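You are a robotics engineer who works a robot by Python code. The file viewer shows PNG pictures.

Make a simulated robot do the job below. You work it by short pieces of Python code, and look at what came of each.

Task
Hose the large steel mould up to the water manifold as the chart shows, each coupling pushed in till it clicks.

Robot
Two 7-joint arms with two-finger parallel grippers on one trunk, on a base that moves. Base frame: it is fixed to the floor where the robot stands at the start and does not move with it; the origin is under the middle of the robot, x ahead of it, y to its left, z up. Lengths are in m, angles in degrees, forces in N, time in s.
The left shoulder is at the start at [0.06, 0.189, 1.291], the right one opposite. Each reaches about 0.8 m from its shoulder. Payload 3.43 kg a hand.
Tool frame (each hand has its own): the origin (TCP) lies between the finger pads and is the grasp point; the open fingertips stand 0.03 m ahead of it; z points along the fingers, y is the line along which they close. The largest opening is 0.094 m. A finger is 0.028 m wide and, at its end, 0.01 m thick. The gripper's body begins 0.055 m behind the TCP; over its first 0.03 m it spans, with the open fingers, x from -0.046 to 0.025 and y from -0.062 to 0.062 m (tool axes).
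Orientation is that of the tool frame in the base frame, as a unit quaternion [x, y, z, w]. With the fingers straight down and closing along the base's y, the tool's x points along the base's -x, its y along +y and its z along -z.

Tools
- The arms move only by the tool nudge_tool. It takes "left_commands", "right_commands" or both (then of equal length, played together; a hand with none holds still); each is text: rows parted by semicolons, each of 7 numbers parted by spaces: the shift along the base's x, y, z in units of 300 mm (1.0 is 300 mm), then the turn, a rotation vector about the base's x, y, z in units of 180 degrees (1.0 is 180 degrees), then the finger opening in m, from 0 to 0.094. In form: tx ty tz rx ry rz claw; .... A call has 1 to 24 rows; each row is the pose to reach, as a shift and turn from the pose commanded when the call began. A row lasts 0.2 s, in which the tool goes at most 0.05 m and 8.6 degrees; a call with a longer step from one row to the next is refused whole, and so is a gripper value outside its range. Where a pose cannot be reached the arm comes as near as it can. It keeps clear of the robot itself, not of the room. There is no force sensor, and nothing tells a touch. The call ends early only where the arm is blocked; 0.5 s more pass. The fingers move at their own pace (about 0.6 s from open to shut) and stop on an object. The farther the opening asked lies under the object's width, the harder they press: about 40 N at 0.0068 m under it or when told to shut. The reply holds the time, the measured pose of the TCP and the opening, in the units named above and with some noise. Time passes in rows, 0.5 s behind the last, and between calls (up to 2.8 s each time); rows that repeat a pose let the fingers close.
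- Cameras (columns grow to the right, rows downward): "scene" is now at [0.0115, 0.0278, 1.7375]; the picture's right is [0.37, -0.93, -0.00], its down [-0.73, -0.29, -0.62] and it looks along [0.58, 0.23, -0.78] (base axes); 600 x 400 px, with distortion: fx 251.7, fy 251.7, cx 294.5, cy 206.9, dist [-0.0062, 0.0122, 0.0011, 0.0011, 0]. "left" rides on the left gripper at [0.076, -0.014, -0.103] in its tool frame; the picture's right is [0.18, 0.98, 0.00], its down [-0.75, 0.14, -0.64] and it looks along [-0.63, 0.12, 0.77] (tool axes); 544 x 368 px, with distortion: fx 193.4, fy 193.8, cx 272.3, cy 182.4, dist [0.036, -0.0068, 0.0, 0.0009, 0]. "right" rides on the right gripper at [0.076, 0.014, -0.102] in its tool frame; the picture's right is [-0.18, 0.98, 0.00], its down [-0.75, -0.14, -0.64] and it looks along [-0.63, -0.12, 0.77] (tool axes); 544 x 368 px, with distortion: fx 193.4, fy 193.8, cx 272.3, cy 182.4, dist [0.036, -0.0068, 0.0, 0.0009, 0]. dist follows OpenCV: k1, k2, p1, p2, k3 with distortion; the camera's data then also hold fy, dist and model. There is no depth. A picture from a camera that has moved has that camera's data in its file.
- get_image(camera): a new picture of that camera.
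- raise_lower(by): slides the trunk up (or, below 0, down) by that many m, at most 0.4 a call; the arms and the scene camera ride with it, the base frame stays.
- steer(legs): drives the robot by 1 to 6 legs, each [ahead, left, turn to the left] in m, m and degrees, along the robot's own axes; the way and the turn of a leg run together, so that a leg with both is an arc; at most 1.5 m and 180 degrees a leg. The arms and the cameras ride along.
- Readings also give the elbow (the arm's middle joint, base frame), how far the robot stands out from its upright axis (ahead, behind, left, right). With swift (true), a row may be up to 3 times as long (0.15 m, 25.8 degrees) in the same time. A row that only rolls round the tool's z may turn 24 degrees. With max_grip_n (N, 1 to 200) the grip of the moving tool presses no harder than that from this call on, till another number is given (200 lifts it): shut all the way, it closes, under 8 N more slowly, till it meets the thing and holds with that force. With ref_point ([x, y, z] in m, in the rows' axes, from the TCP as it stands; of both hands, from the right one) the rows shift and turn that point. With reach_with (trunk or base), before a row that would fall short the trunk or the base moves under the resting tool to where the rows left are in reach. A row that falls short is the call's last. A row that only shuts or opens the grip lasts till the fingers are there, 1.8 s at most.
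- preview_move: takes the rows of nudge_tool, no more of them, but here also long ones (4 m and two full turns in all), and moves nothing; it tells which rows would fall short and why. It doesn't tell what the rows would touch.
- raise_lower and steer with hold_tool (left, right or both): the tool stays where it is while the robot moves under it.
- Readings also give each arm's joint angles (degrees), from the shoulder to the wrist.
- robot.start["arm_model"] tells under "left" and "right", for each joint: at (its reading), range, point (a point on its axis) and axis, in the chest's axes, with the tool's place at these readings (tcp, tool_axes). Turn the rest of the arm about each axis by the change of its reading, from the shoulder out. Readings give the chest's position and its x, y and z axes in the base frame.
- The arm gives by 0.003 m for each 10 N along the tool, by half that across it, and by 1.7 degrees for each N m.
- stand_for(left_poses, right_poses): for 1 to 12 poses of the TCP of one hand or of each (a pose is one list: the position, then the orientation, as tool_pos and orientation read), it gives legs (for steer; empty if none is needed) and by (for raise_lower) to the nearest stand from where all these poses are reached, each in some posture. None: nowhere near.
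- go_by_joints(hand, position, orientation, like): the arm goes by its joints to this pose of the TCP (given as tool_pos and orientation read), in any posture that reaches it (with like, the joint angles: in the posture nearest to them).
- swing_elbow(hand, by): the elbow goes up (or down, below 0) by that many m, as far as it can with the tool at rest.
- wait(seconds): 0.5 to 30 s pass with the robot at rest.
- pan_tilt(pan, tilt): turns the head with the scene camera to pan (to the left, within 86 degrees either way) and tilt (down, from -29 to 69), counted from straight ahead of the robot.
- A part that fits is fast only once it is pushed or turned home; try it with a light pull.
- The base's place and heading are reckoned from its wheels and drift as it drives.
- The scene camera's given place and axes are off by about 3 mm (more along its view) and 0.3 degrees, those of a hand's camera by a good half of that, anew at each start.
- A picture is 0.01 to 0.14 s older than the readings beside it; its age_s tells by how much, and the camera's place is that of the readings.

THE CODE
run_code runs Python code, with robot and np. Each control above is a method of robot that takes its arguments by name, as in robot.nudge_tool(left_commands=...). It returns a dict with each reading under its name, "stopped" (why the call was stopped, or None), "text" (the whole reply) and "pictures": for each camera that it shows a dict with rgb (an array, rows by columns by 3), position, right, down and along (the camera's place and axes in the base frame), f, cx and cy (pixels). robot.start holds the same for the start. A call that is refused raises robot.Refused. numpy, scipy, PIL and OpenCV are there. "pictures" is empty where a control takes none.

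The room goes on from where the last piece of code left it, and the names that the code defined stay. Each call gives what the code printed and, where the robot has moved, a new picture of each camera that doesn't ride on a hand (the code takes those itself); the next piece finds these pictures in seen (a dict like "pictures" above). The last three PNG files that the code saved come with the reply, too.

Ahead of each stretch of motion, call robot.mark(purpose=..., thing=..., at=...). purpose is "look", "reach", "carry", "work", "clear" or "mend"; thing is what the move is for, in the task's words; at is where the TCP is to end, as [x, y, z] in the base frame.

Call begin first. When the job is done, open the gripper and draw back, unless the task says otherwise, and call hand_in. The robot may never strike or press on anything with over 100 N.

Request:
begin()

```text
The code runs in /workdir/runs/start0.
time_s: 0.0
left_tool_pos: [0.3685, 0.1871, 1.269]
left_orientation: [0.0, 1.0, 0.0, 0.0]
left_width: 0.094
left_joint angles: [-0.2, 7.7, -3.6, 121.3, 0.0, 54.5, 0.2]
left_elbow: [0.1281, 0.1905, 1.605]
right_tool_pos: [0.3139, -0.1544, 1.2326]
right_orientation: [-0.001, 1.0, 0.0, -0.001]
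right_width: 0.0941
right_joint angles: [-7.8, -2.9, 7.8, 130.2, 0.0, 44.8, 7.8]
right_elbow: [0.1017, -0.1824, 1.6048]
trunk travel left (down, up): [-0.863, 0.127]
robot x, y, heading: [0.0036, -0.0011, 0.1]
stands out: [0.415, 0.23, 0.255, 0.262]
chest position: [0.0013, 0.0008, 1.291]
chest axes: [[1.0, 0.0, -0.0008], [0.0, 1.0, -0.0001], [0.0008, 0.0001, 1.0]]
head pan, tilt: [21.5, 51.7]
at 0 s; pictures: scene
```

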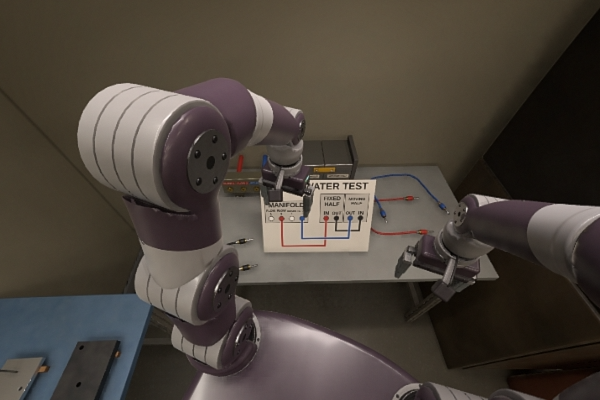

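```python
from PIL import Image
import cv2, json
print(robot.start.keys())
print(robot.start['arm_model'])
def save(p,name,s=2):
    im=Image.fromarray(np.asarray(p['rgb']).astype(np.uint8))
    im=im.resize((im.width*s,im.height*s),Image.LANCZOS); im.save(name)
P={}
for c in ['scene','left','right']:
    r=robot.get_image(camera=c)
    p=r['pictures'][c]; P[c]=p
    print(c,{k:v for k,v in p.items() if k!='rgb'})
    save(p,c+'0.png',2)
```

```text
dict_keys(['stopped', 'text', 'time_s', 'left_tool_pos', 'left_orientation', 'left_width', 'left_joint angles', 'left_elbow', 'right_tool_pos', 'right_orientation', 'right_width', 'right_joint angles', 'right_elbow', 'trunk travel left (down, up)', 'robot x, y, heading', 'stands out', 'chest position', 'chest axes', 'head pan, tilt', 'pictures', 'arm_model'])
{'left': {'at': [-0.23, 7.7, -3.56, 121.31, 0.0, 54.55, 0.23], 'range': [[-129.0, 129.0], [-18.0, 155.0], [-26.0, 95.0], [2.0, 147.0], [-164.0, 164.0], [-115.0, 55.0], [-172.0, 172.0]], 'point': [[0.0591, 0.1887, -0.0995], [0.059, 0.1887, 0.0005], [0.0802, 0.1886, 0.1578], [0.1261, 0.1884, 0.3137], [0.2167, 0.1881, 0.2918], [0.3666, 0.1875, 0.1852], [0.3667, 0.1875, 0.1152]], 'axis': [[-0.0008, -0.0001, 1.0], [0.004, 1.0, 0.0001], [0.004, 1.0, 0.0001], [0.004, 1.0, 0.0001], [-0.815, 0.0032, 0.5794], [0.004, 1.0, 0.0001], [-0.0007, -0.0001, 1.0]], 'slides': [False, False, False, False, False, False, False], 'tcp': [0.3668, 0.1875, -0.0198], 'tool_axes': [[-1.0, 0.0, -0.0007], [0.0, 1.0, 0.0001], [0.0007, 0.0001, -1.0]]}, 'right': {'at': [-7.75, -2.88, 7.84, 130.24, 0.0, 44.79, 7.75], 'range': [[-129.0, 129.0], [-18.0, 155.0], [-26.0, 95.0], [2.0, 147.0], [-164.0, 164.0], [-115.0, 55.0], [-172.0, 172.0]], 'point': [[0.0591, -0.1889, -0.0996], [0.059, -0.1889, 0.0004], [0.051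, -0.19, 0.159], [0.0987, -0.1835, 0.3142], [0.1835, -0.172, 0.2773], [0.3121, -0.1545, 0.1469], [0.3121, -0.1545, 0.0769]], 'axis': [[0.0008, 0.0001, -1.0], [-0.1349, 0.9909, 0.0], [-0.1349, 0.9909, 0.0], [-0.1349, 0.9909, 0.0], [0.6987, 0.0951, -0.709], [-0.1349, 0.9909, -0.0001], [0.0009, 0.0001, -1.0]], 'slides': [False, False, False, False, False, False, False], 'tcp': [0.3122, -0.1545, -0.0581], 'tool_axes': [[-1.0, 0.0, -0.0009], [0.0, 1.0, 0.0001], [0.0009, 0.0001, -1.0]]}}
scene {'position': array([0.0115, 0.0278, 1.7375]), 'right': array([ 3.672e-01, -9.302e-01, -2.000e-04]), 'down': array([-0.7301, -0.2881, -0.6196]), 'along': array([ 0.5763,  0.2277, -0.7849]), 'f': 251.7, 'cx': 294.5, 'cy': 206.9, 'fy': 251.7, 'dist': array([-0.0062,  0.0122,  0.0011,  0.0011,  0.    ]), 'model': 'radial', 'age_s': 0.073}
left {'position': array([0.2935, 0.1737, 1.3712]), 'right': array([-1.831e-01,  9.831e-01, -6.000e-04]), 'down': array([0.7543, 0.1408, 0.6413]), 'along': array([ 0.6305,  0.117 , -0.7673]), 'f': 193.4, 'cx': 272.3, 'cy': 182.4, 'fy': 193.8, 'dist': array([ 0.036 , -0.0068,  0.    ,  0.0009,  0.    ]), 'model': 'radial', 'age_s': 0.067}
right {'position': array([ 0.2358, -0.1391,  1.3344]), 'right': array([ 1.819e-01,  9.833e-01, -9.000e-04]), 'down': array([ 0.7553, -0.1392,  0.6405]), 'along': array([ 0.6297, -0.1171, -0.768 ]), 'f': 193.4, 'cx': 272.3, 'cy': 182.4, 'fy': 193.8, 'dist': array([ 0.036 , -0.0068,  0.    ,  0.0009,  0.    ]), 'model': 'radial', 'age_s': 0.078}
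at 0 s; pictures: scene0.png, left0.png, right0.png
```

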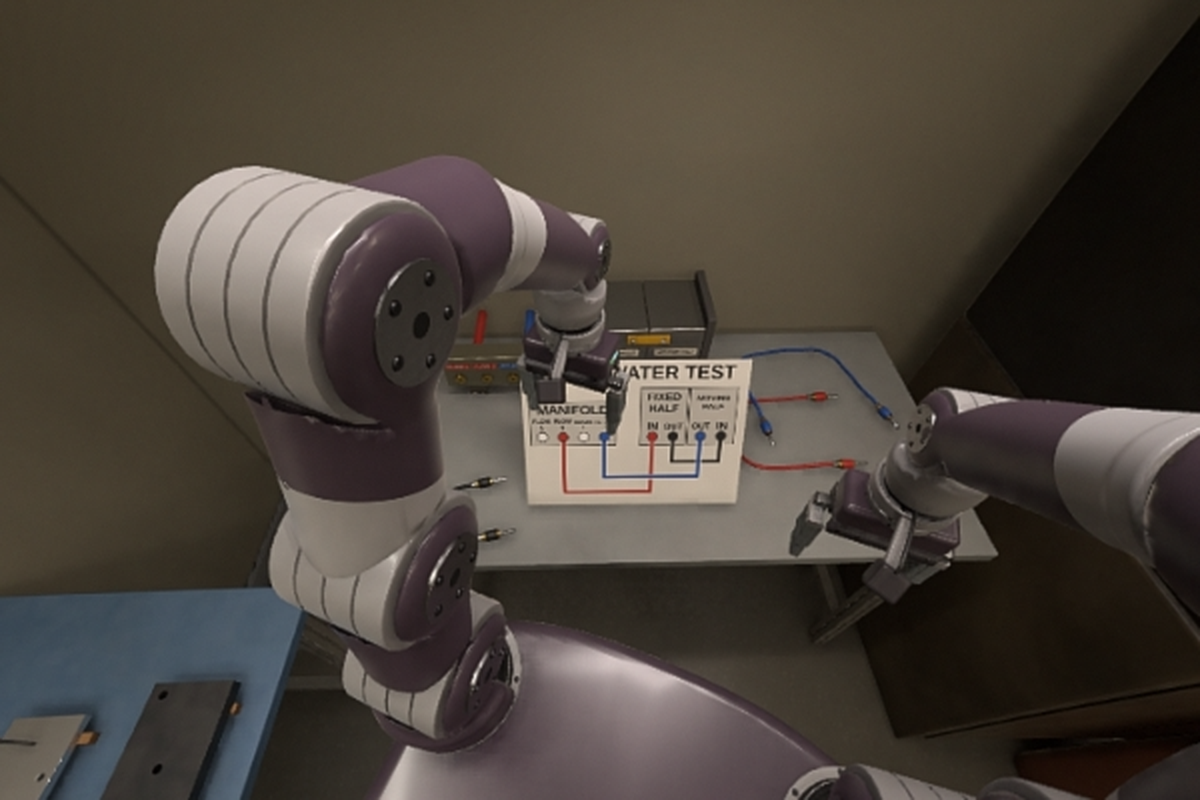

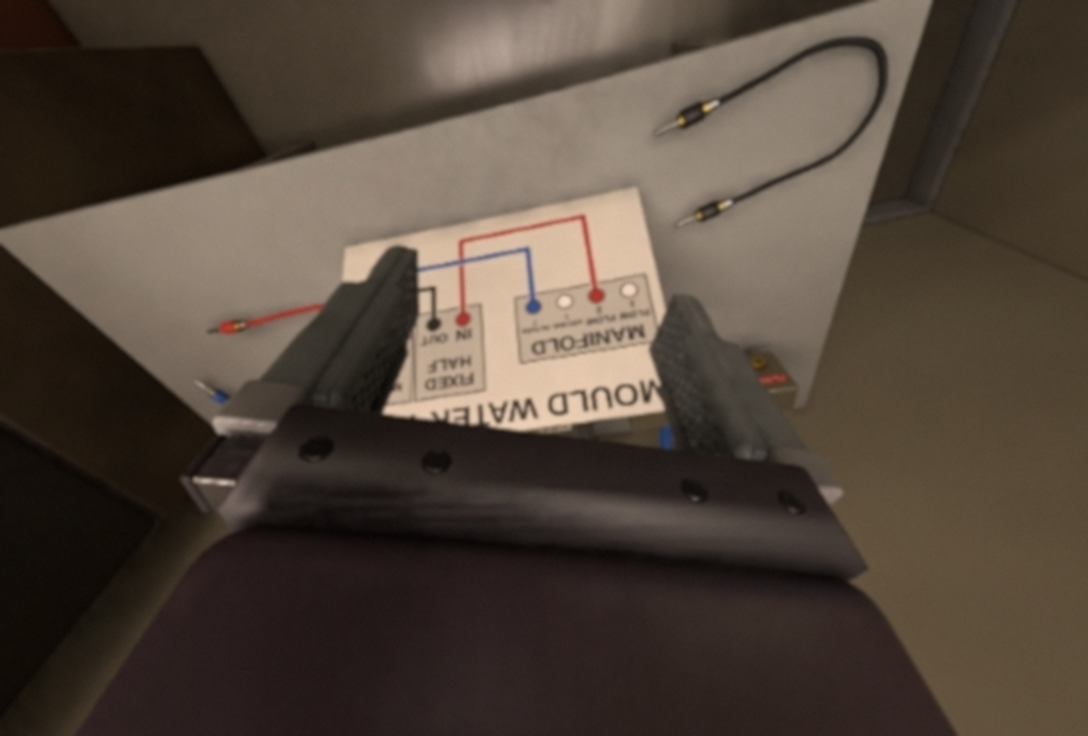

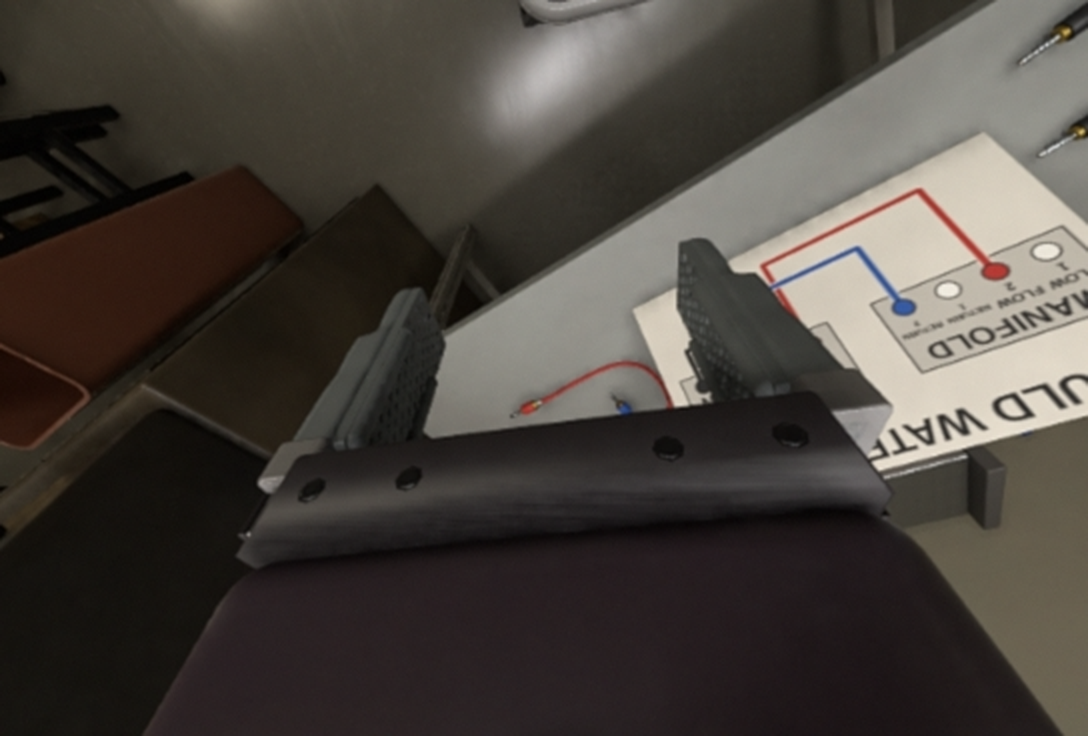

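```python
def crop(p,box,name,s=5):
    im=Image.fromarray(np.asarray(p['rgb']).astype(np.uint8)).crop(box)
    im=im.resize((im.width*s,im.height*s),Image.BICUBIC); im.save(name)
crop(P['scene'],(210,120,510,300),'a.png',5)
im=Image.fromarray(P['right']['rgb']).crop((300,0,544,280)).rotate(180); im.resize((im.width*4,im.height*4),Image.BICUBIC).save('b.png')
im=Image.fromarray(P['left']['rgb']).crop((80,0,480,240)).rotate(180); im.resize((im.width*4,im.height*4),Image.BICUBIC).save('c.png')
```

```text
at 0 s; pictures: a.png, b.png, c.png
```

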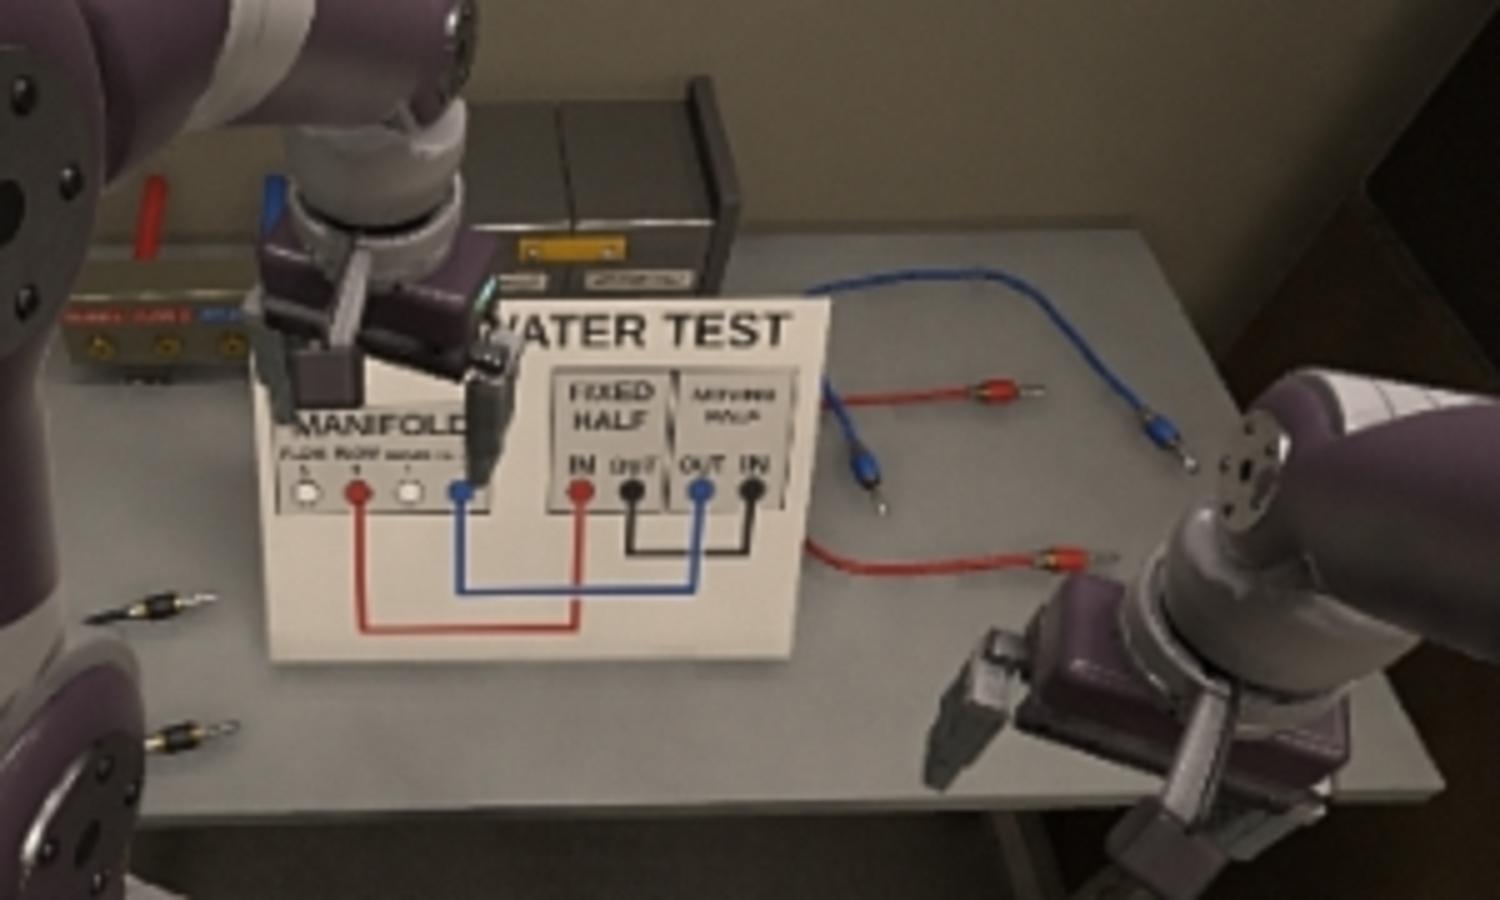

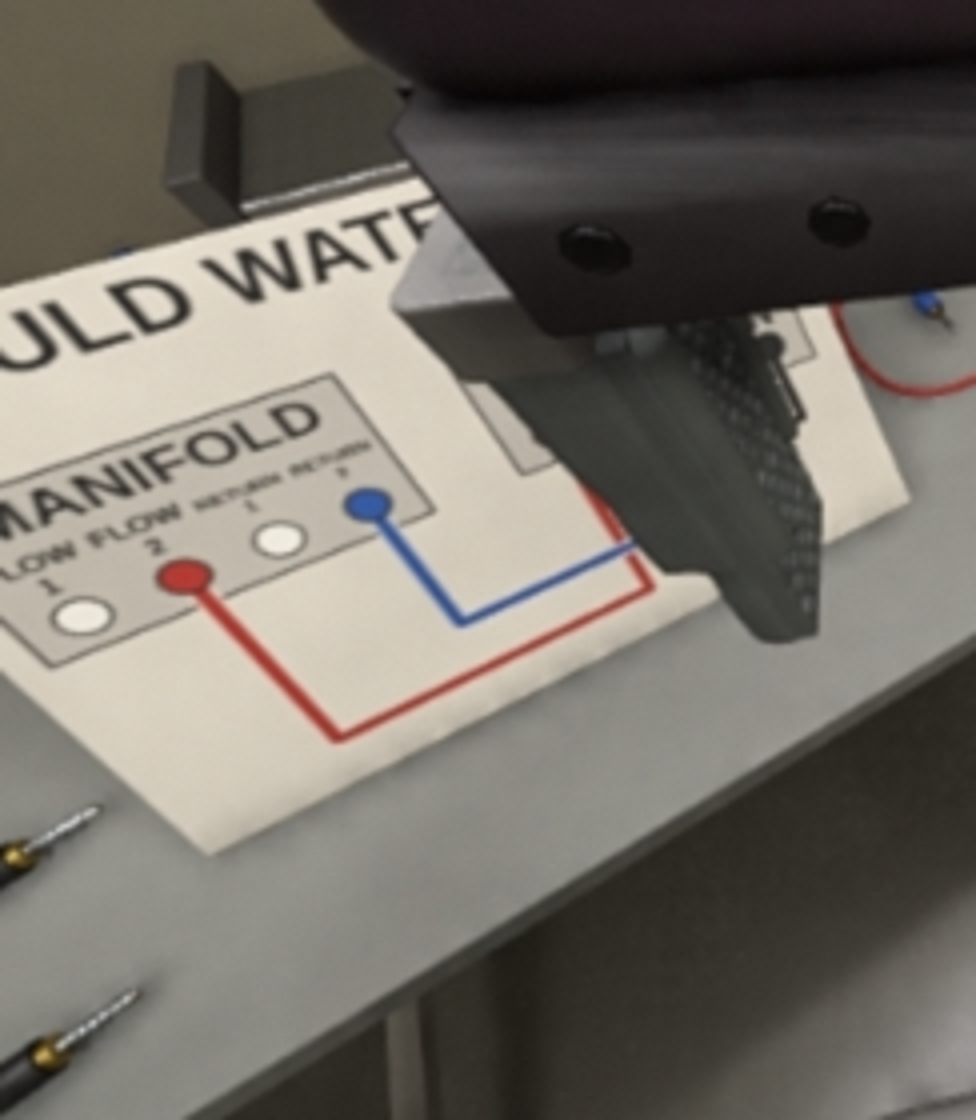

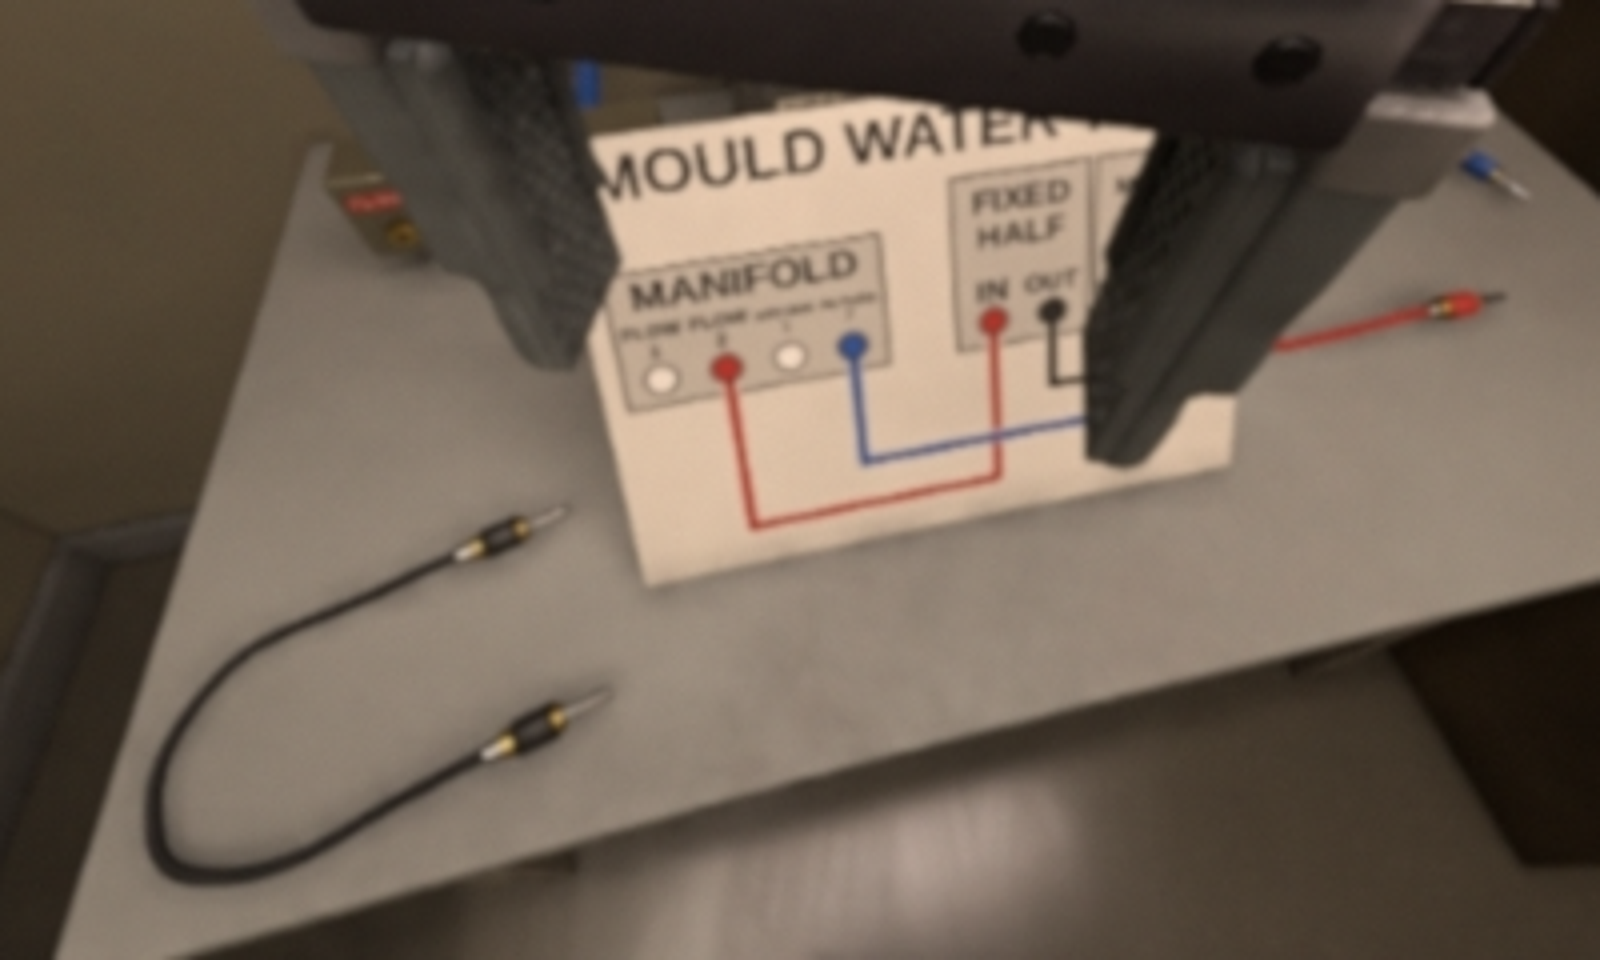

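```python
from scipy.spatial.transform import Rotation as Rot
np.set_printoptions(precision=4,suppress=True)
def K(p): return np.array([[p['f'],0,p['cx']],[0,p['fy'],p['cy']],[0,0,1.]])
def RC(p):
    M=np.array([p['right'],p['down'],p['along']],float).T
    u,_,v=np.linalg.svd(M); return u@v
def ray(p,u,v):
    n=cv2.undistortPoints(np.array([[[u,v]]],float),K(p),np.array(p['dist'],float))[0,0]
    d=RC(p)@np.array([n[0],n[1],1]); return np.array(p['position'],float),d/np.linalg.norm(d)
def proj(p,X):
    X=np.atleast_2d(np.array(X,float)); c=(X-p['position'])@RC(p)
    uv,_=cv2.projectPoints(c,np.zeros(3),np.zeros(3),K(p),np.array(p['dist'],float)); return uv[:,0].squeeze()
def tri(*obs):
    A=np.zeros((3,3));b=np.zeros(3);rs=[]
    for p,u,v in obs:
        o,d=ray(p,u,v);M=np.eye(3)-np.outer(d,d);A+=M;b+=M@o;rs.append((o,M))
    X=np.linalg.solve(A,b)
    return X,np.array([np.linalg.norm(M@(X-o)) for o,M in rs])
def onz(p,u,v,z):
    o,d=ray(p,u,v);return o+d*(z-o[2])/d[2]
S,L,R_=P['scene'],P['left'],P['right']
def ca(x,y):return (210+(x+.5)/5-.5,120+(y+.5)/5-.5)
def cb(x,y):return (544-(x+.5)/4-.5,280-(y+.5)/4-.5)
def cc(x,y):return (480-(x+.5)/4-.5,240-(y+.5)/4-.5)
print('chart BL',tri((S,*ca(270,659)),(L,*cc(647,586)),(R_,*cb(210,855))))
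print('chart BR',tri((S,*ca(790,657)),(L,*cc(1229,464)),(R_,*cb(910,498))))
print('red dot',tri((S,*ca(358,492)),(L,*cc(726,368)),(R_,*cb(185,577))))
print('blue dot',tri((S,*ca(460,491)),(L,*cc(852,346)),(R_,*cb(367,504))))
print('black tip1',tri((S,*ca(215,597)),(L,*cc(567,511)),(R_,*cb(101,808))))
print('black tip2',tri((S,*ca(238,725)),(L,*cc(611,693)),(R_,*cb(138,993))))
print('red sleeve',tri((S,*ca(1068,560)),(L,*cc(1464,304)),(R_,264,204)))
print('flow1',tri((S,*ca(100,349)),(L,*cc(400,235))))
```

```text
chart BL (array([0.415 , 0.3194, 0.8299]), array([0.0051, 0.0035, 0.0064]))
chart BR (array([ 0.5712, -0.0666,  0.8314]), array([0.0029, 0.0018, 0.0044]))
red dot (array([0.5107, 0.279 , 0.9585]), array([0.0037, 0.0031, 0.0056]))
blue dot (array([0.5395, 0.2068, 0.9595]), array([0.0037, 0.0027, 0.0051]))
black tip1 (array([0.4512, 0.3888, 0.8307]), array([0.0033, 0.0029, 0.0052]))
black tip2 (array([0.3534, 0.3177, 0.8345]), array([0.0035, 0.0029, 0.0058]))
red sleeve (array([ 0.7413, -0.264 ,  0.8422]), array([0.0027, 0.0024, 0.0047]))
flow1 (array([0.6348, 0.5994, 0.8681]), array([0.0006, 0.0006]))
at 0 s; pictures: none, as the robot has not moved
```

```python
th=np.radians(22); 
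def T(X,th=th):
    X=np.array(X,float);return np.array([X[0]*np.cos(th)+X[1]*np.sin(th),-X[0]*np.sin(th)+X[1]*np.cos(th),X[2]])
zt=0.828
for n,q in dict(FR=(1445,787),BRc=(1137,229),Fmid=(140,817),Bmid=(745,234),blue1=(1163,432),blue1tip=(1192,468),blue2=(866,467),blue2tip=(881,513),red1=(995,391),red1tip=(1045,391),red2=(1068,560),red2tip=(1118,559)).items():
    X=onz(S,*ca(*q),zt+(0.008 if n[:3] in('blu','red') else 0));print(n,X,T(X))
for n,q in dict(BL=(312,146),Ledge=(57,955),Fedge=(170,957),Fedge2=(1595,580),loop=(155,810),loop2=(215,877)).items():
    X=onz(L,*cc(*q),zt);print(n,X,T(X))
# chart plane
A=np.array([0.415,0.3194,0.83]);B=np.array([0.5712,-0.0666,0.831]);C=np.array([0.5251,0.243,0.959])
n=np.cross(B-A,C-A);n/=np.linalg.norm(n);print(n)
def onplane(p,u,v,X0,n):
    o,d=ray(p,u,v);return o+d*((X0-o)@n)/(d@n)
print(T(onplane(S,*ca(831,297),A,n)))
print('mould plate top-left?',)
print('blue table (left)', [T(onz(S,*q,0.75)) for q in [(135,295),(152,307),(0,300),(122,398)]])
```

```text
FR [ 0.6492 -0.5449  0.828 ] [ 0.3978 -0.7484  0.828 ]
BRc [ 1.2168 -0.3064  0.828 ] [ 1.0134 -0.7399  0.828 ]
Fmid [0.2664 0.3563 0.828 ] [0.3804 0.2305 0.828 ]
Bmid [1.0567 0.0772 0.828 ] [ 1.0087 -0.3242  0.828 ]
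blue1 [ 0.9266 -0.3366  0.836 ] [ 0.733  -0.6592  0.836 ]
blue1tip [ 0.8924 -0.3618  0.836 ] [ 0.6918 -0.6697  0.836 ]
blue2 [ 0.7862 -0.091   0.836 ] [ 0.6949 -0.3789  0.836 ]
blue2tip [ 0.7405 -0.1113  0.836 ] [ 0.6449 -0.3806  0.836 ]
red1 [ 0.921  -0.1888  0.836 ] [ 0.7832 -0.5201  0.836 ]
red1tip [ 0.9382 -0.2324  0.836 ] [ 0.7828 -0.567   0.836 ]
red2 [ 0.7497 -0.266   0.836 ] [ 0.5955 -0.5275  0.836 ]
red2tip [ 0.7663 -0.3052  0.836 ] [ 0.5962 -0.57    0.836 ]
BL [0.7497 0.776  0.828 ] [0.9858 0.4386 0.828 ]
Ledge [0.2037 0.5488 0.828 ] [0.3945 0.4325 0.828 ]
Fedge [0.2124 0.4932 0.828 ] [0.3817 0.3777 0.828 ]
Fedge2 [ 0.539  -0.2879  0.828 ] [ 0.3919 -0.4689  0.828 ]
loop [0.2626 0.5439 0.828 ] [0.4472 0.4059 0.828 ]
loop2 [0.2431 0.4924 0.828 ] [0.4099 0.3655 0.828 ]
[-0.8057 -0.3248  0.4953]
[ 0.6543 -0.2738  1.0934]
mould plate top-left?
blue table (left) [array([0.3665, 0.6447, 0.75  ]), array([0.3201, 0.5624, 0.75  ]), array([0.3577, 1.148 , 0.75  ]), array([0.0479, 0.5596, 0.75  ])]
at 0 s; pictures: none, as the robot has not moved
```

```python
def B(u,v,z=0,th=th):
    return np.array([u*np.cos(th)-v*np.sin(th),u*np.sin(th)+v*np.cos(th),z])
def leg_to(cur,xy,hd):
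    x,y,h=cur; d=np.array(xy[:2])-[x,y]; dh=np.radians(hd-h); a=np.radians(h)+dh/2
    s=np.sinc(dh/2/np.pi)
    return [float((d[0]*np.cos(a)+d[1]*np.sin(a))/s),float((-d[0]*np.sin(a)+d[1]*np.cos(a))/s),float(hd-h)]
print(onz(R_,290,12,0.2),onz(R_,263,8,0.05))
leg=leg_to(robot.start['robot x, y, heading'],B(0.12,-0.08),22)
print(leg)
robot.mark(purpose='look',thing='mould ports behind the chart',at=[0.40,0.28,1.39])
r=robot.raise_lower(by=0.12)
r=robot.steer(legs=[leg])
r=robot.pan_tilt(pan=0,tilt=52)
print(r['text'])
S1=robot.get_image(camera='scene')['pictures']['scene']
L1=robot.get_image(camera='left')['pictures']['left']
R1=robot.get_image(camera='right')['pictures']['right']
save(S1,'s.png',3);save(L1,'l.png');save(R1,'r.png')
```

```text
[ 0.2331 -0.0619  0.2   ] [ 0.1944 -0.1793  0.05  ]
[0.13048180240346738, -0.05430958932440473, 21.9]
time_s: 5.4
left_tool_pos: [0.4122, 0.2828, 1.3894]
left_orientation: [-0.189, 0.982, -0.001, 0.0]
left_width: 0.094
left_joint angles: [-0.2, 7.8, -3.6, 121.2, 0.0, 54.6, 0.2]
left_elbow: [0.1864, 0.1904, 1.7235]
right_tool_pos: [0.4885, -0.055, 1.3519]
right_orientation: [-0.189, 0.982, 0.0, -0.002]
right_width: 0.0941
right_joint angles: [-7.7, -2.6, 7.4, 130.4, 0.0, 44.7, 7.7]
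right_elbow: [0.3022, -0.1635, 1.7254]
trunk travel left (down, up): [-0.983, 0.007]
robot x, y, heading: [0.1382, -0.0272, 22.0]
stands out: [0.415, 0.26, 0.256, 0.262]
chest position: [0.1401, -0.0282, 1.4108]
chest axes: [[0.9287, 0.3708, -0.0008], [-0.3708, 0.9287, -0.0001], [0.0007, 0.0004, 1.0]]
head pan, tilt: [-0.1, 52.0]
at 5 s; pictures: scene, s.png, l.png, r.png
```

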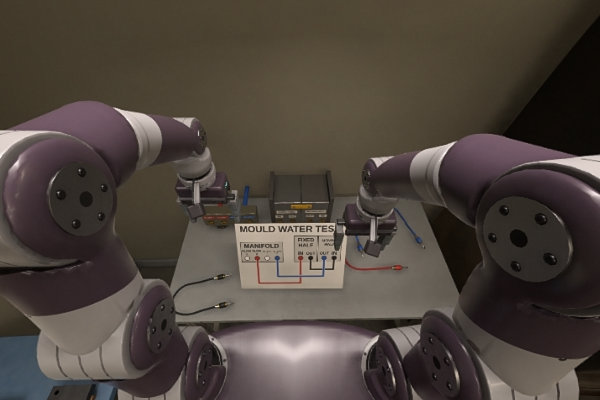

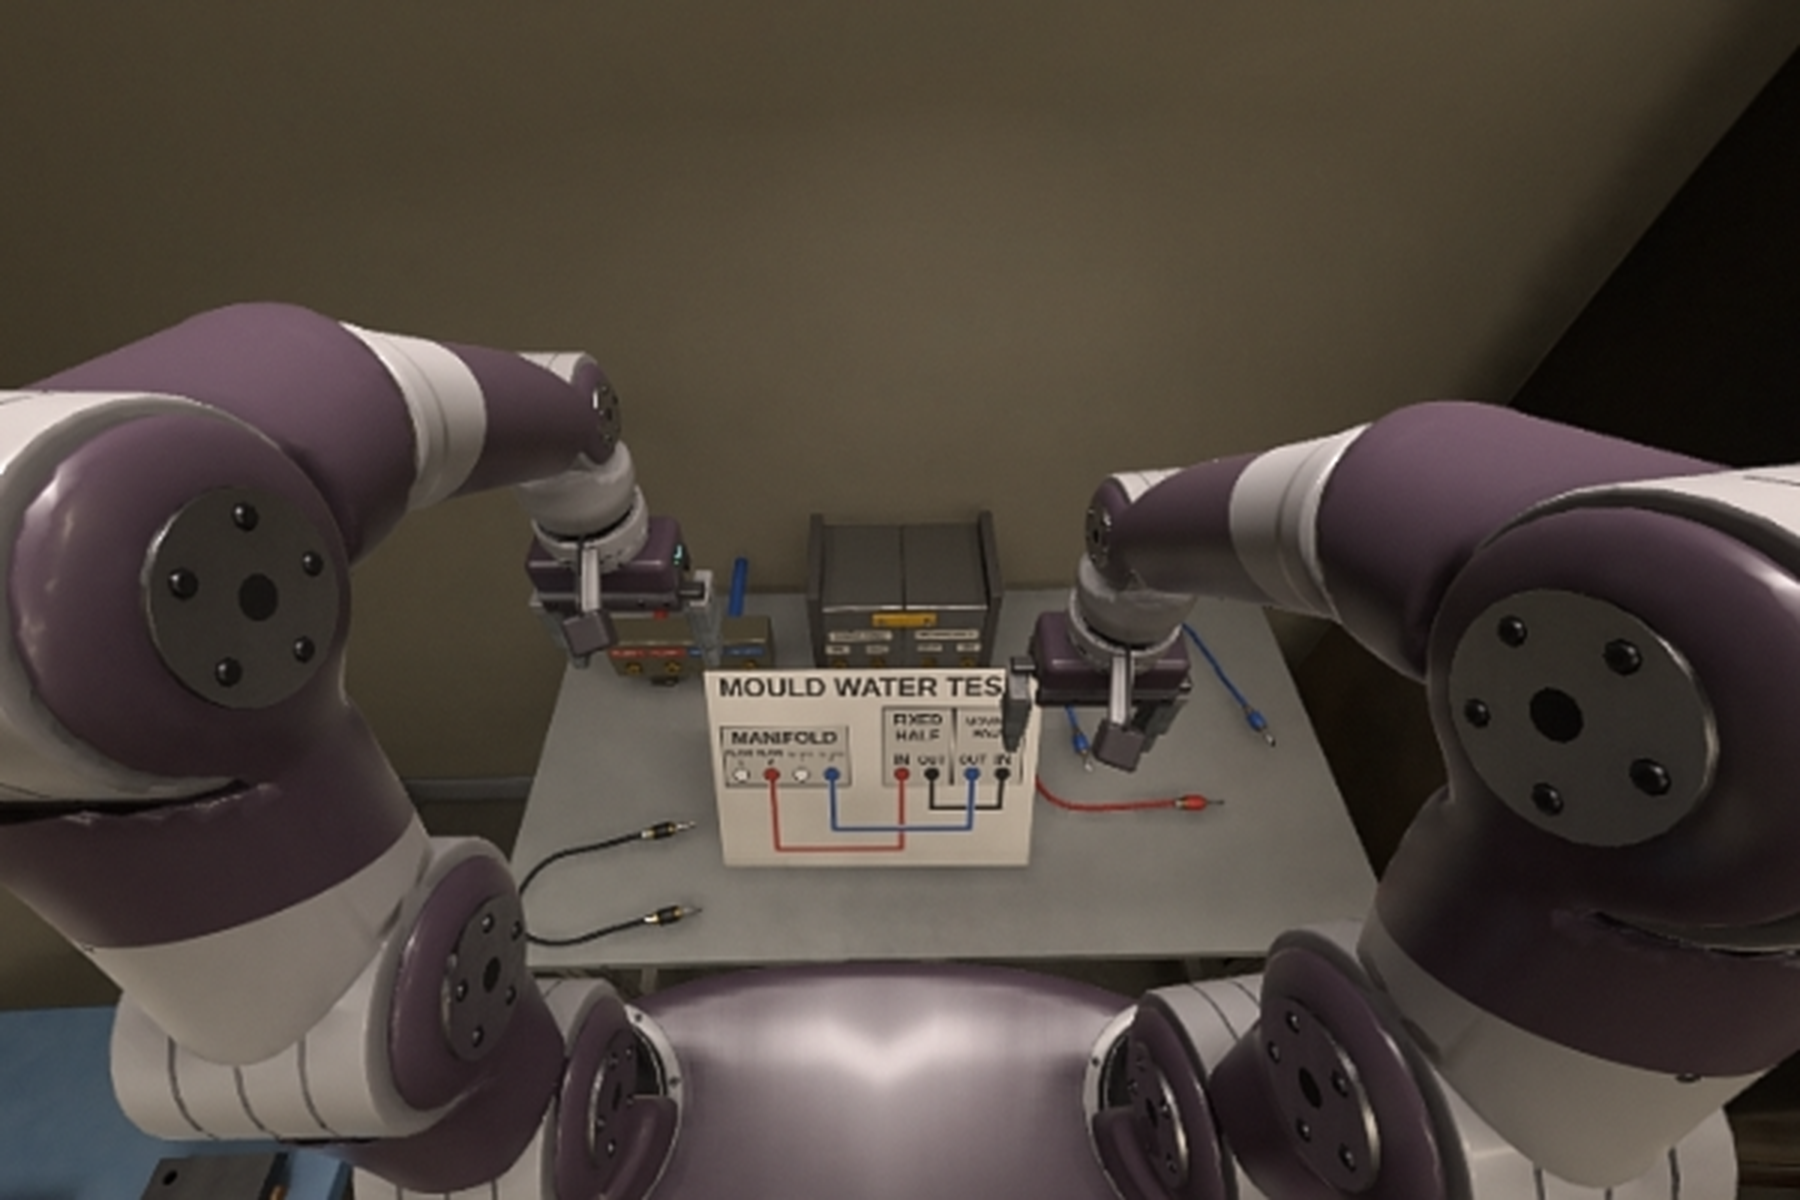

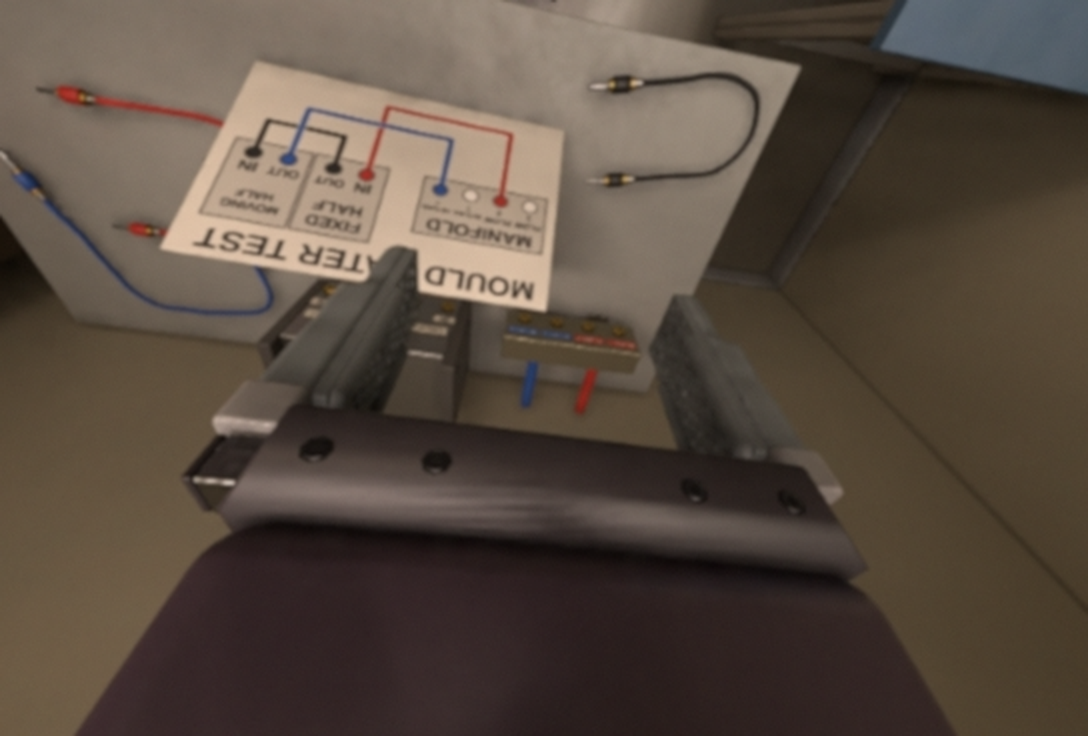

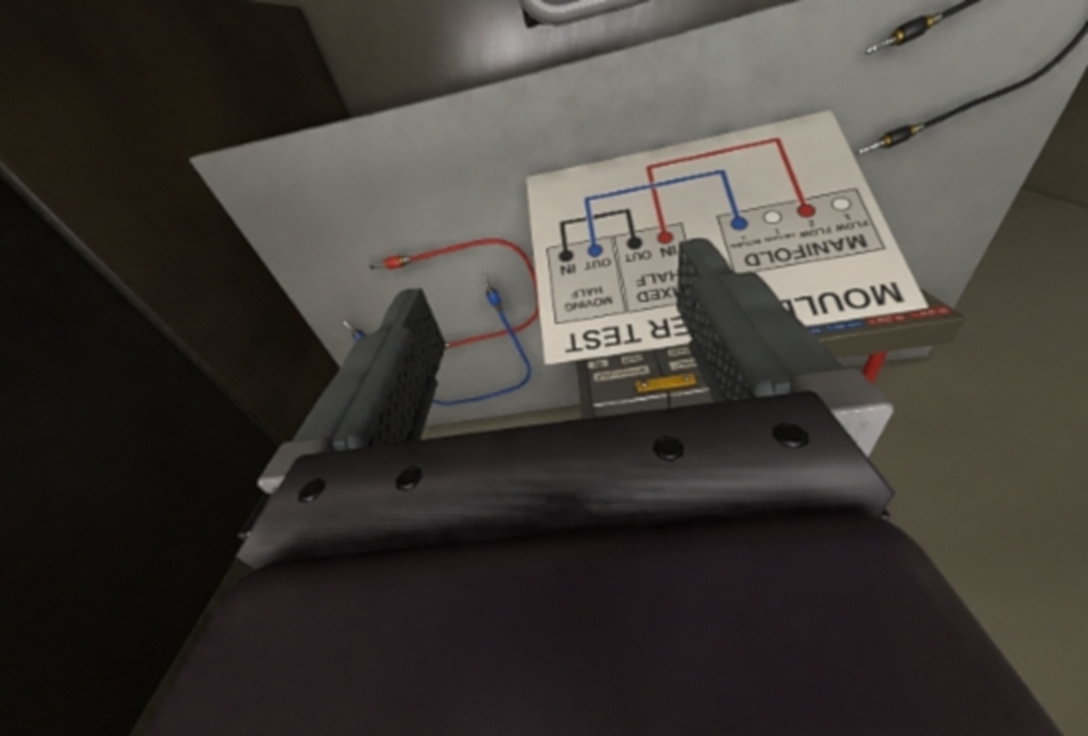

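```python
def cropg(p,box,name,s=6,rot=False,gamma=0.75,step=10):
    from PIL import ImageDraw
    a=np.asarray(p['rgb']).astype(float)/255
    a=(a**gamma*255).astype(np.uint8)
    im=Image.fromarray(a).crop(box); im=im.resize((im.width*s,im.height*s),Image.BICUBIC)
    if rot: im=im.rotate(180)
    d=ImageDraw.Draw(im)
    def f(x,y):
        X=(x-box[0]+.5)*s-.5;Y=(y-box[1]+.5)*s-.5
        return (im.width-1-X,im.height-1-Y) if rot else (X,Y)
    for x in range((box[0]//step+1)*step,box[2],step):
        X,_=f(x,0);d.line([(X,0),(X,8)],fill=(255,255,0));d.text((X+2,8),str(x),fill=(255,255,0))
    for y in range((box[1]//step+1)*step,box[3],step):
        _,Y=f(0,y);d.line([(0,Y),(8,Y)],fill=(255,255,0));d.text((10,Y-5),str(y),fill=(255,255,0))
    im.save(name)
    def inv(X,Y):
        if rot: X=im.width-1-X;Y=im.height-1-Y
        return (p,(X+.5)/s-.5+box[0],(Y+.5)/s-.5+box[1])
    return inv
fa=cropg(S1,(195,160,345,240),'a.png',10)
fb=cropg(L1,(120,130,330,220),'b.png',7,True)
fc=cropg(R1,(160,100,490,220),'c.png',5,True)
```

```text
at 5 s; pictures: a.png, b.png, c.png
```

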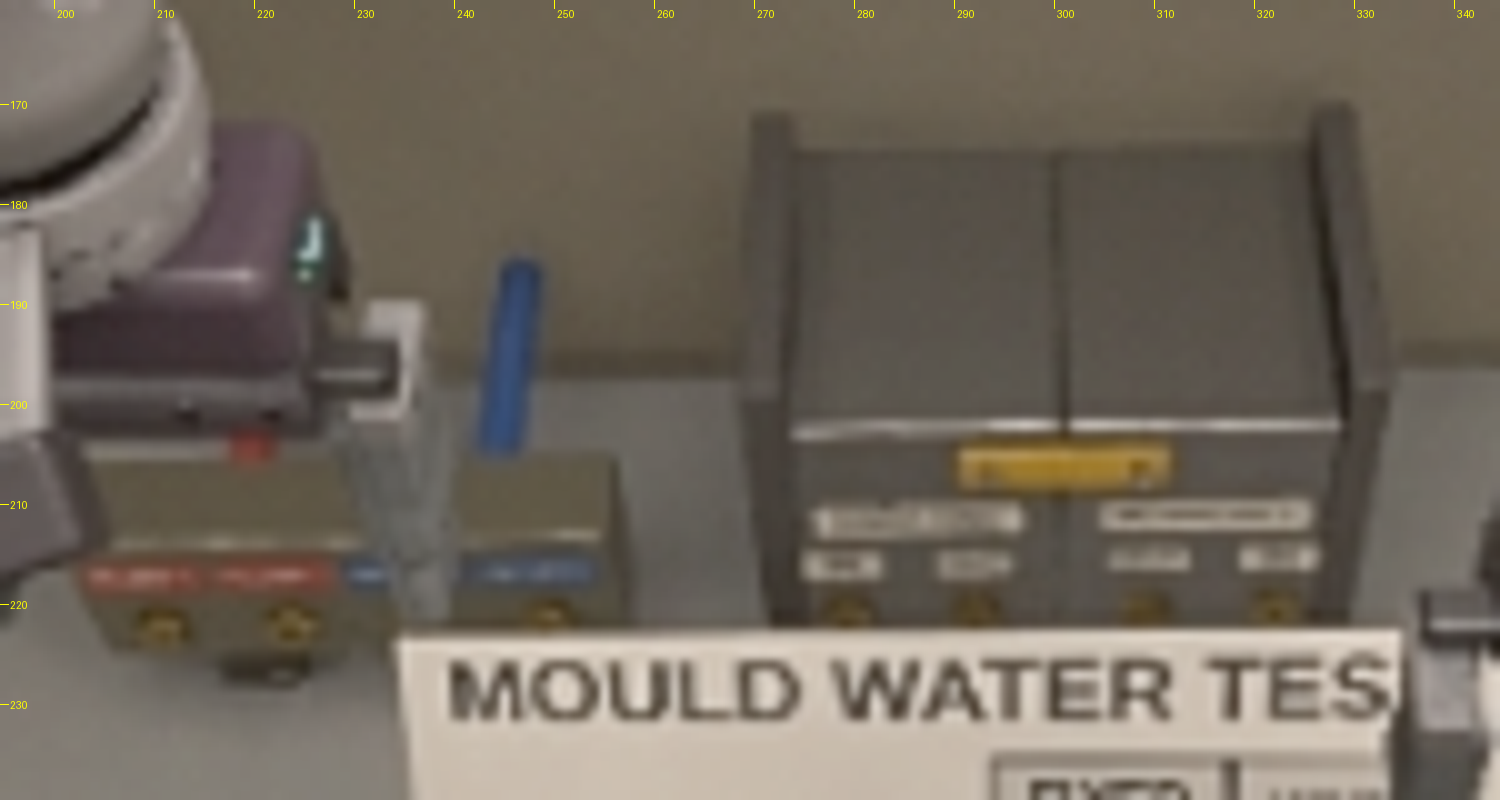

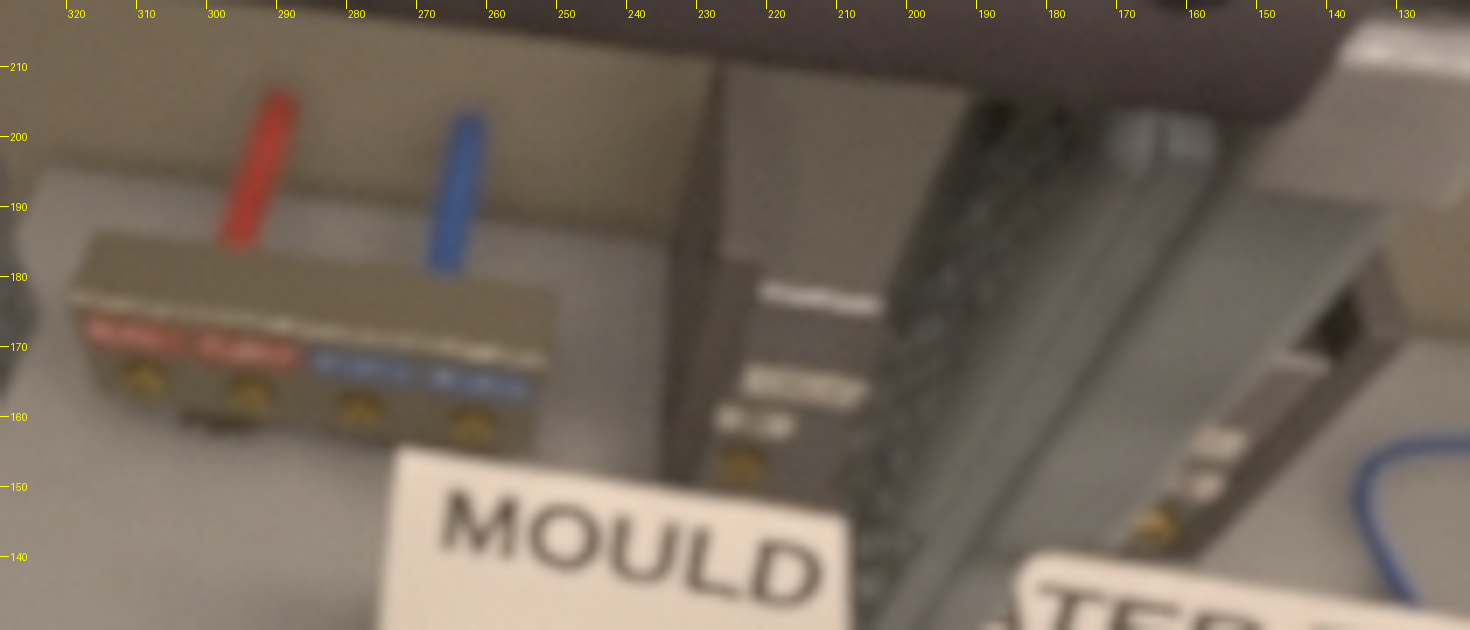

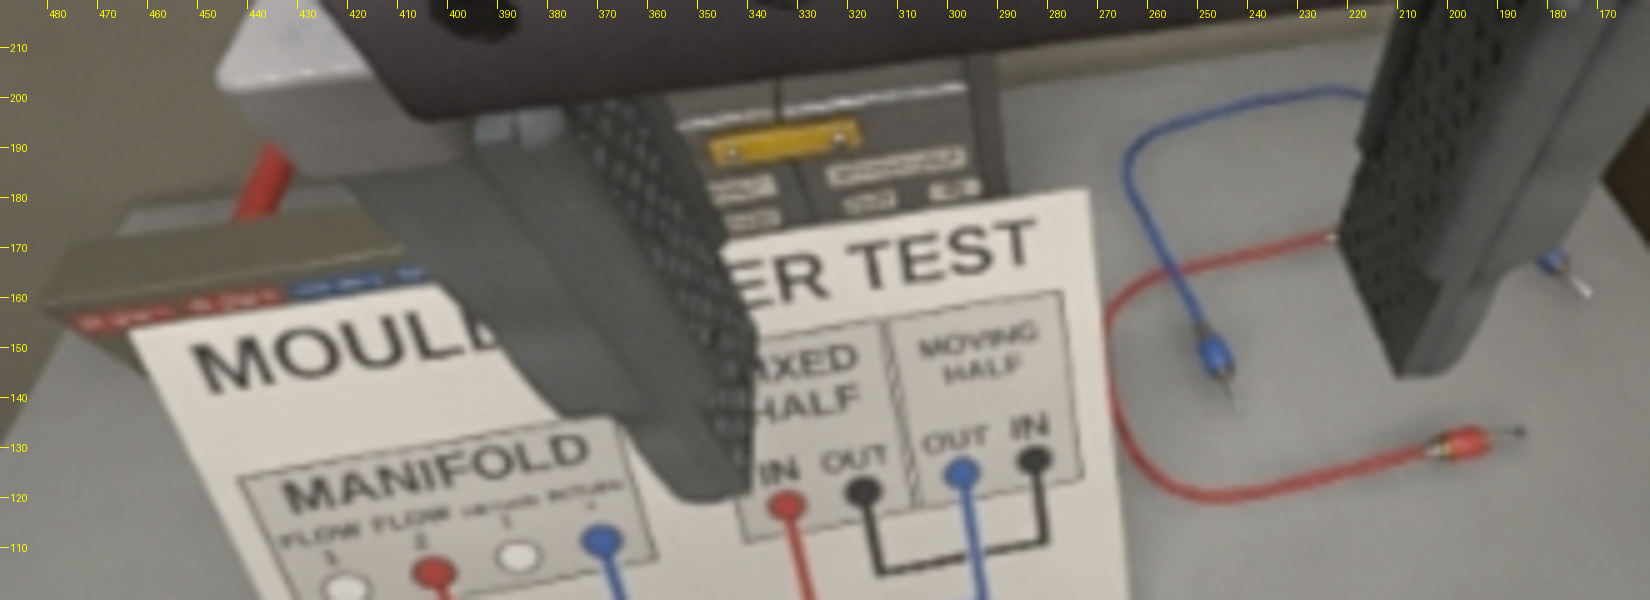

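```python
def tt(n,*o):
    X,e=tri(*o);print(n,T(X),e);return X
tt('flow1',fa(162,628),fb(143,380))
tt('flow2',fa(292,627),fb(252,395))
tt('ret2',fa(549,621),fb(474,424))
tt('fixIN',fa(848,614),fb(742,466))
tt('movIN',fa(1277,609),fb(1158,524))
tt('lab movIN',fa(1280,557),fb(1205,484),fc(955,190))
tt('chartTL',fa(397,639),fb(399,449),fc(128,331))
tt('mould topL',fa(792,433),fb(762,290))
tt('mould topR',fa(1342,425),fc(965,86))
tt('plate topL',fa(744,398),fb(722,258))
tt('plate topR',fa(1389,388),fb(1376,252))
tt('manif TR',fa(620,535),fb(547,360))
tt('manif TL',fb(68,295),fc(45,305))
tt('manif back R',fa(614,455),fb(557,290))
tt('blue top',fa(521,262),fb(470,115))
tt('chartTR',(L1,80,123.5),fc(1088,188))
tt('chartBL',(S1,241,288),(L1,282,64.5),(R1,416,55.5))
tt('chartBR',(S1,343,287.5),(L1,128.5,30.5),(R1,263.5,88))
tt('table FR',(S1,461,316),(R1,95,79))
print('blue',T(onz(*fc(1215,355),.838)),T(onz(*fc(1236,405),.834)),T(onz(*fc(1550,262),.838)),T(onz(*fc(1588,296),.834)))
print('red',T(onz(*fc(1468,443),.838)),T(onz(*fc(1525,432),.834)))
```

```text
flow1 [0.7671 0.2882 0.9381] [0.0001 0.0001]
flow2 [0.7852 0.2396 0.9117] [0.0003 0.0003]
ret2 [0.7965 0.1254 0.8991] [0.0003 0.0003]
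fixIN [ 0.8005 -0.0121  0.8951] [0.0019 0.0019]
movIN [ 0.8039 -0.2117  0.8944] [0.0009 0.0009]
lab movIN [ 0.7969 -0.2104  0.9405] [0.0041 0.0018 0.0048]
chartTL [0.6567 0.1399 1.0891] [0.001  0.0016 0.0025]
mould topL [0.8037 0.0051 1.0279] [0.0001 0.0001]
mould topR [ 0.8162 -0.2289  1.0143] [0.0019 0.0019]
plate topL [0.8108 0.0246 1.0399] [0.0019 0.0019]
plate topR [ 0.8387 -0.2459  1.0398] [0.0169 0.0169]
manif TR [0.8286 0.0929 0.9209] [0.0011 0.0011]
manif TL [0.8078 0.3417 0.9395] [0.0022 0.0022]
manif back R [0.8476 0.0929 0.956 ] [0.0014 0.0014]
blue top [1.0112 0.1603 0.9097] [0.0009 0.0009]
chartTR [ 0.6585 -0.2783  1.0844] [0.0005 0.0005]
chartBL [0.508  0.1395 0.8355] [0.0017 0.001  0.0011]
chartBR [ 0.5092 -0.2774  0.8287] [0.0053 0.0019 0.0045]
table FR [ 0.3897 -0.6947  0.8813] [0.0049 0.0049]
blue [ 0.6874 -0.3782  0.838 ] [ 0.6484 -0.3828  0.834 ] [ 0.7182 -0.6551  0.838 ] [ 0.6863 -0.6704  0.834 ]
red [ 0.5907 -0.5276  0.838 ] [ 0.5926 -0.5712  0.834 ]
at 5 s; pictures: none, as the robot has not moved
```

```python
from scipy.spatial.transform import Slerp
from scipy.interpolate import PchipInterpolator
RT=Rot.from_euler('z',th)
DOWN=Rot.from_quat([0,1,0,0])
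def ori(yaw=0,tilt=0,roll=0):
    # table frame: pin direction = yaw; tilt leans the fingers toward the pin; roll>0 leans the wrist to the right (-v) about the pin
    return RT*Rot.from_euler('z',yaw,degrees=True)*Rot.from_euler('x',roll,degrees=True)*Rot.from_euler('y',-tilt,degrees=True)*DOWN
def state(n=1):
    rs=[robot.get_image(camera='right') for _ in range(n)]
    r=dict(rs[-1])
    for h in('left','right'):
        r[h+'_tool_pos']=np.mean([x[h+'_tool_pos'] for x in rs],0)
        r[h+'_R']=Rot.from_quat([x[h+'_orientation'] for x in rs]).mean()
    r['all']=rs
    return r
st=state(8)
print(np.std([x['right_tool_pos'] for x in st['all']],0),[x['right_orientation'] for x in st['all']])
print(np.std([x['pictures']['right']['position'] for x in st['all']],0),np.std([x['pictures']['right']['along'] for x in st['all']],0))
print(st['text'])
def plan(p0,R0,w0,wps,vmax=0.042,amax=7.5):
    # wps: list of (pos_base, Rot, width); smooth path through them
    ps=[np.array(p0)]+[np.array(w[0],float) for w in wps];Rs=[R0]+[w[1] for w in wps];ws=[w0]+[w[2] for w in wps]
    d=[max(np.linalg.norm(ps[i+1]-ps[i])/vmax,np.degrees((Rs[i+1]*Rs[i].inv()).magnitude())/amax,1e-3) for i in range(len(wps))]
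    s=np.r_[0,np.cumsum(d)]
    f=PchipInterpolator(s,np.array(ps)); sl=Slerp(s,Rot.concatenate(Rs))
    ss=np.linspace(0,s[-1],600);pp=f(ss);rr=sl(ss)
    c=np.r_[0,np.cumsum(np.maximum(np.maximum(np.linalg.norm(np.diff(pp,axis=0),axis=1)/vmax,np.degrees((rr[1:]*rr[:-1].inv()).magnitude())/amax),1e-9))]
    n=max(1,int(np.ceil(c[-1]-1e-6)))
    if n>=4:
        w=np.r_[0.5,np.ones(n-1),0.5]; t=np.cumsum(w)/w.sum()*c[-1]
    else: t=np.arange(1,n+1)/n*c[-1]
    q=np.clip(np.interp(t,c,ss),0,s[-1])
    return [(f(x),sl(x),float(np.interp(x,s,ws))) for x in q]
def rows(p0,R0,poses):
    return '; '.join(' '.join('%.5f'%x for x in [*((p-p0)/0.3),*((R*R0.inv()).as_rotvec()/np.pi),w]) for p,R,w in poses)
p0=st['right_tool_pos'];R0=st['right_R']
ps=plan(p0,R0,0.094,[(B(0.60,-0.40,1.20),ori(50,12),0.094),(B(0.68,-0.42,1.06),ori(85,25),0.094)])
print(len(ps));print(robot.preview_move(right_commands=rows(p0,R0,ps))['text'])
```

```text
Traceback (most recent call last):
  File "code8", line 16, in <module>
    st=state(8)
  File "code8", line 12, in state
    r[h+'_tool_pos']=np.mean([x[h+'_tool_pos'] for x in rs],0)
                              ~^^^^^^^^^^^^^^^
KeyError: 'left_tool_pos'
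at 5 s; pictures: none, as the robot has not moved
```

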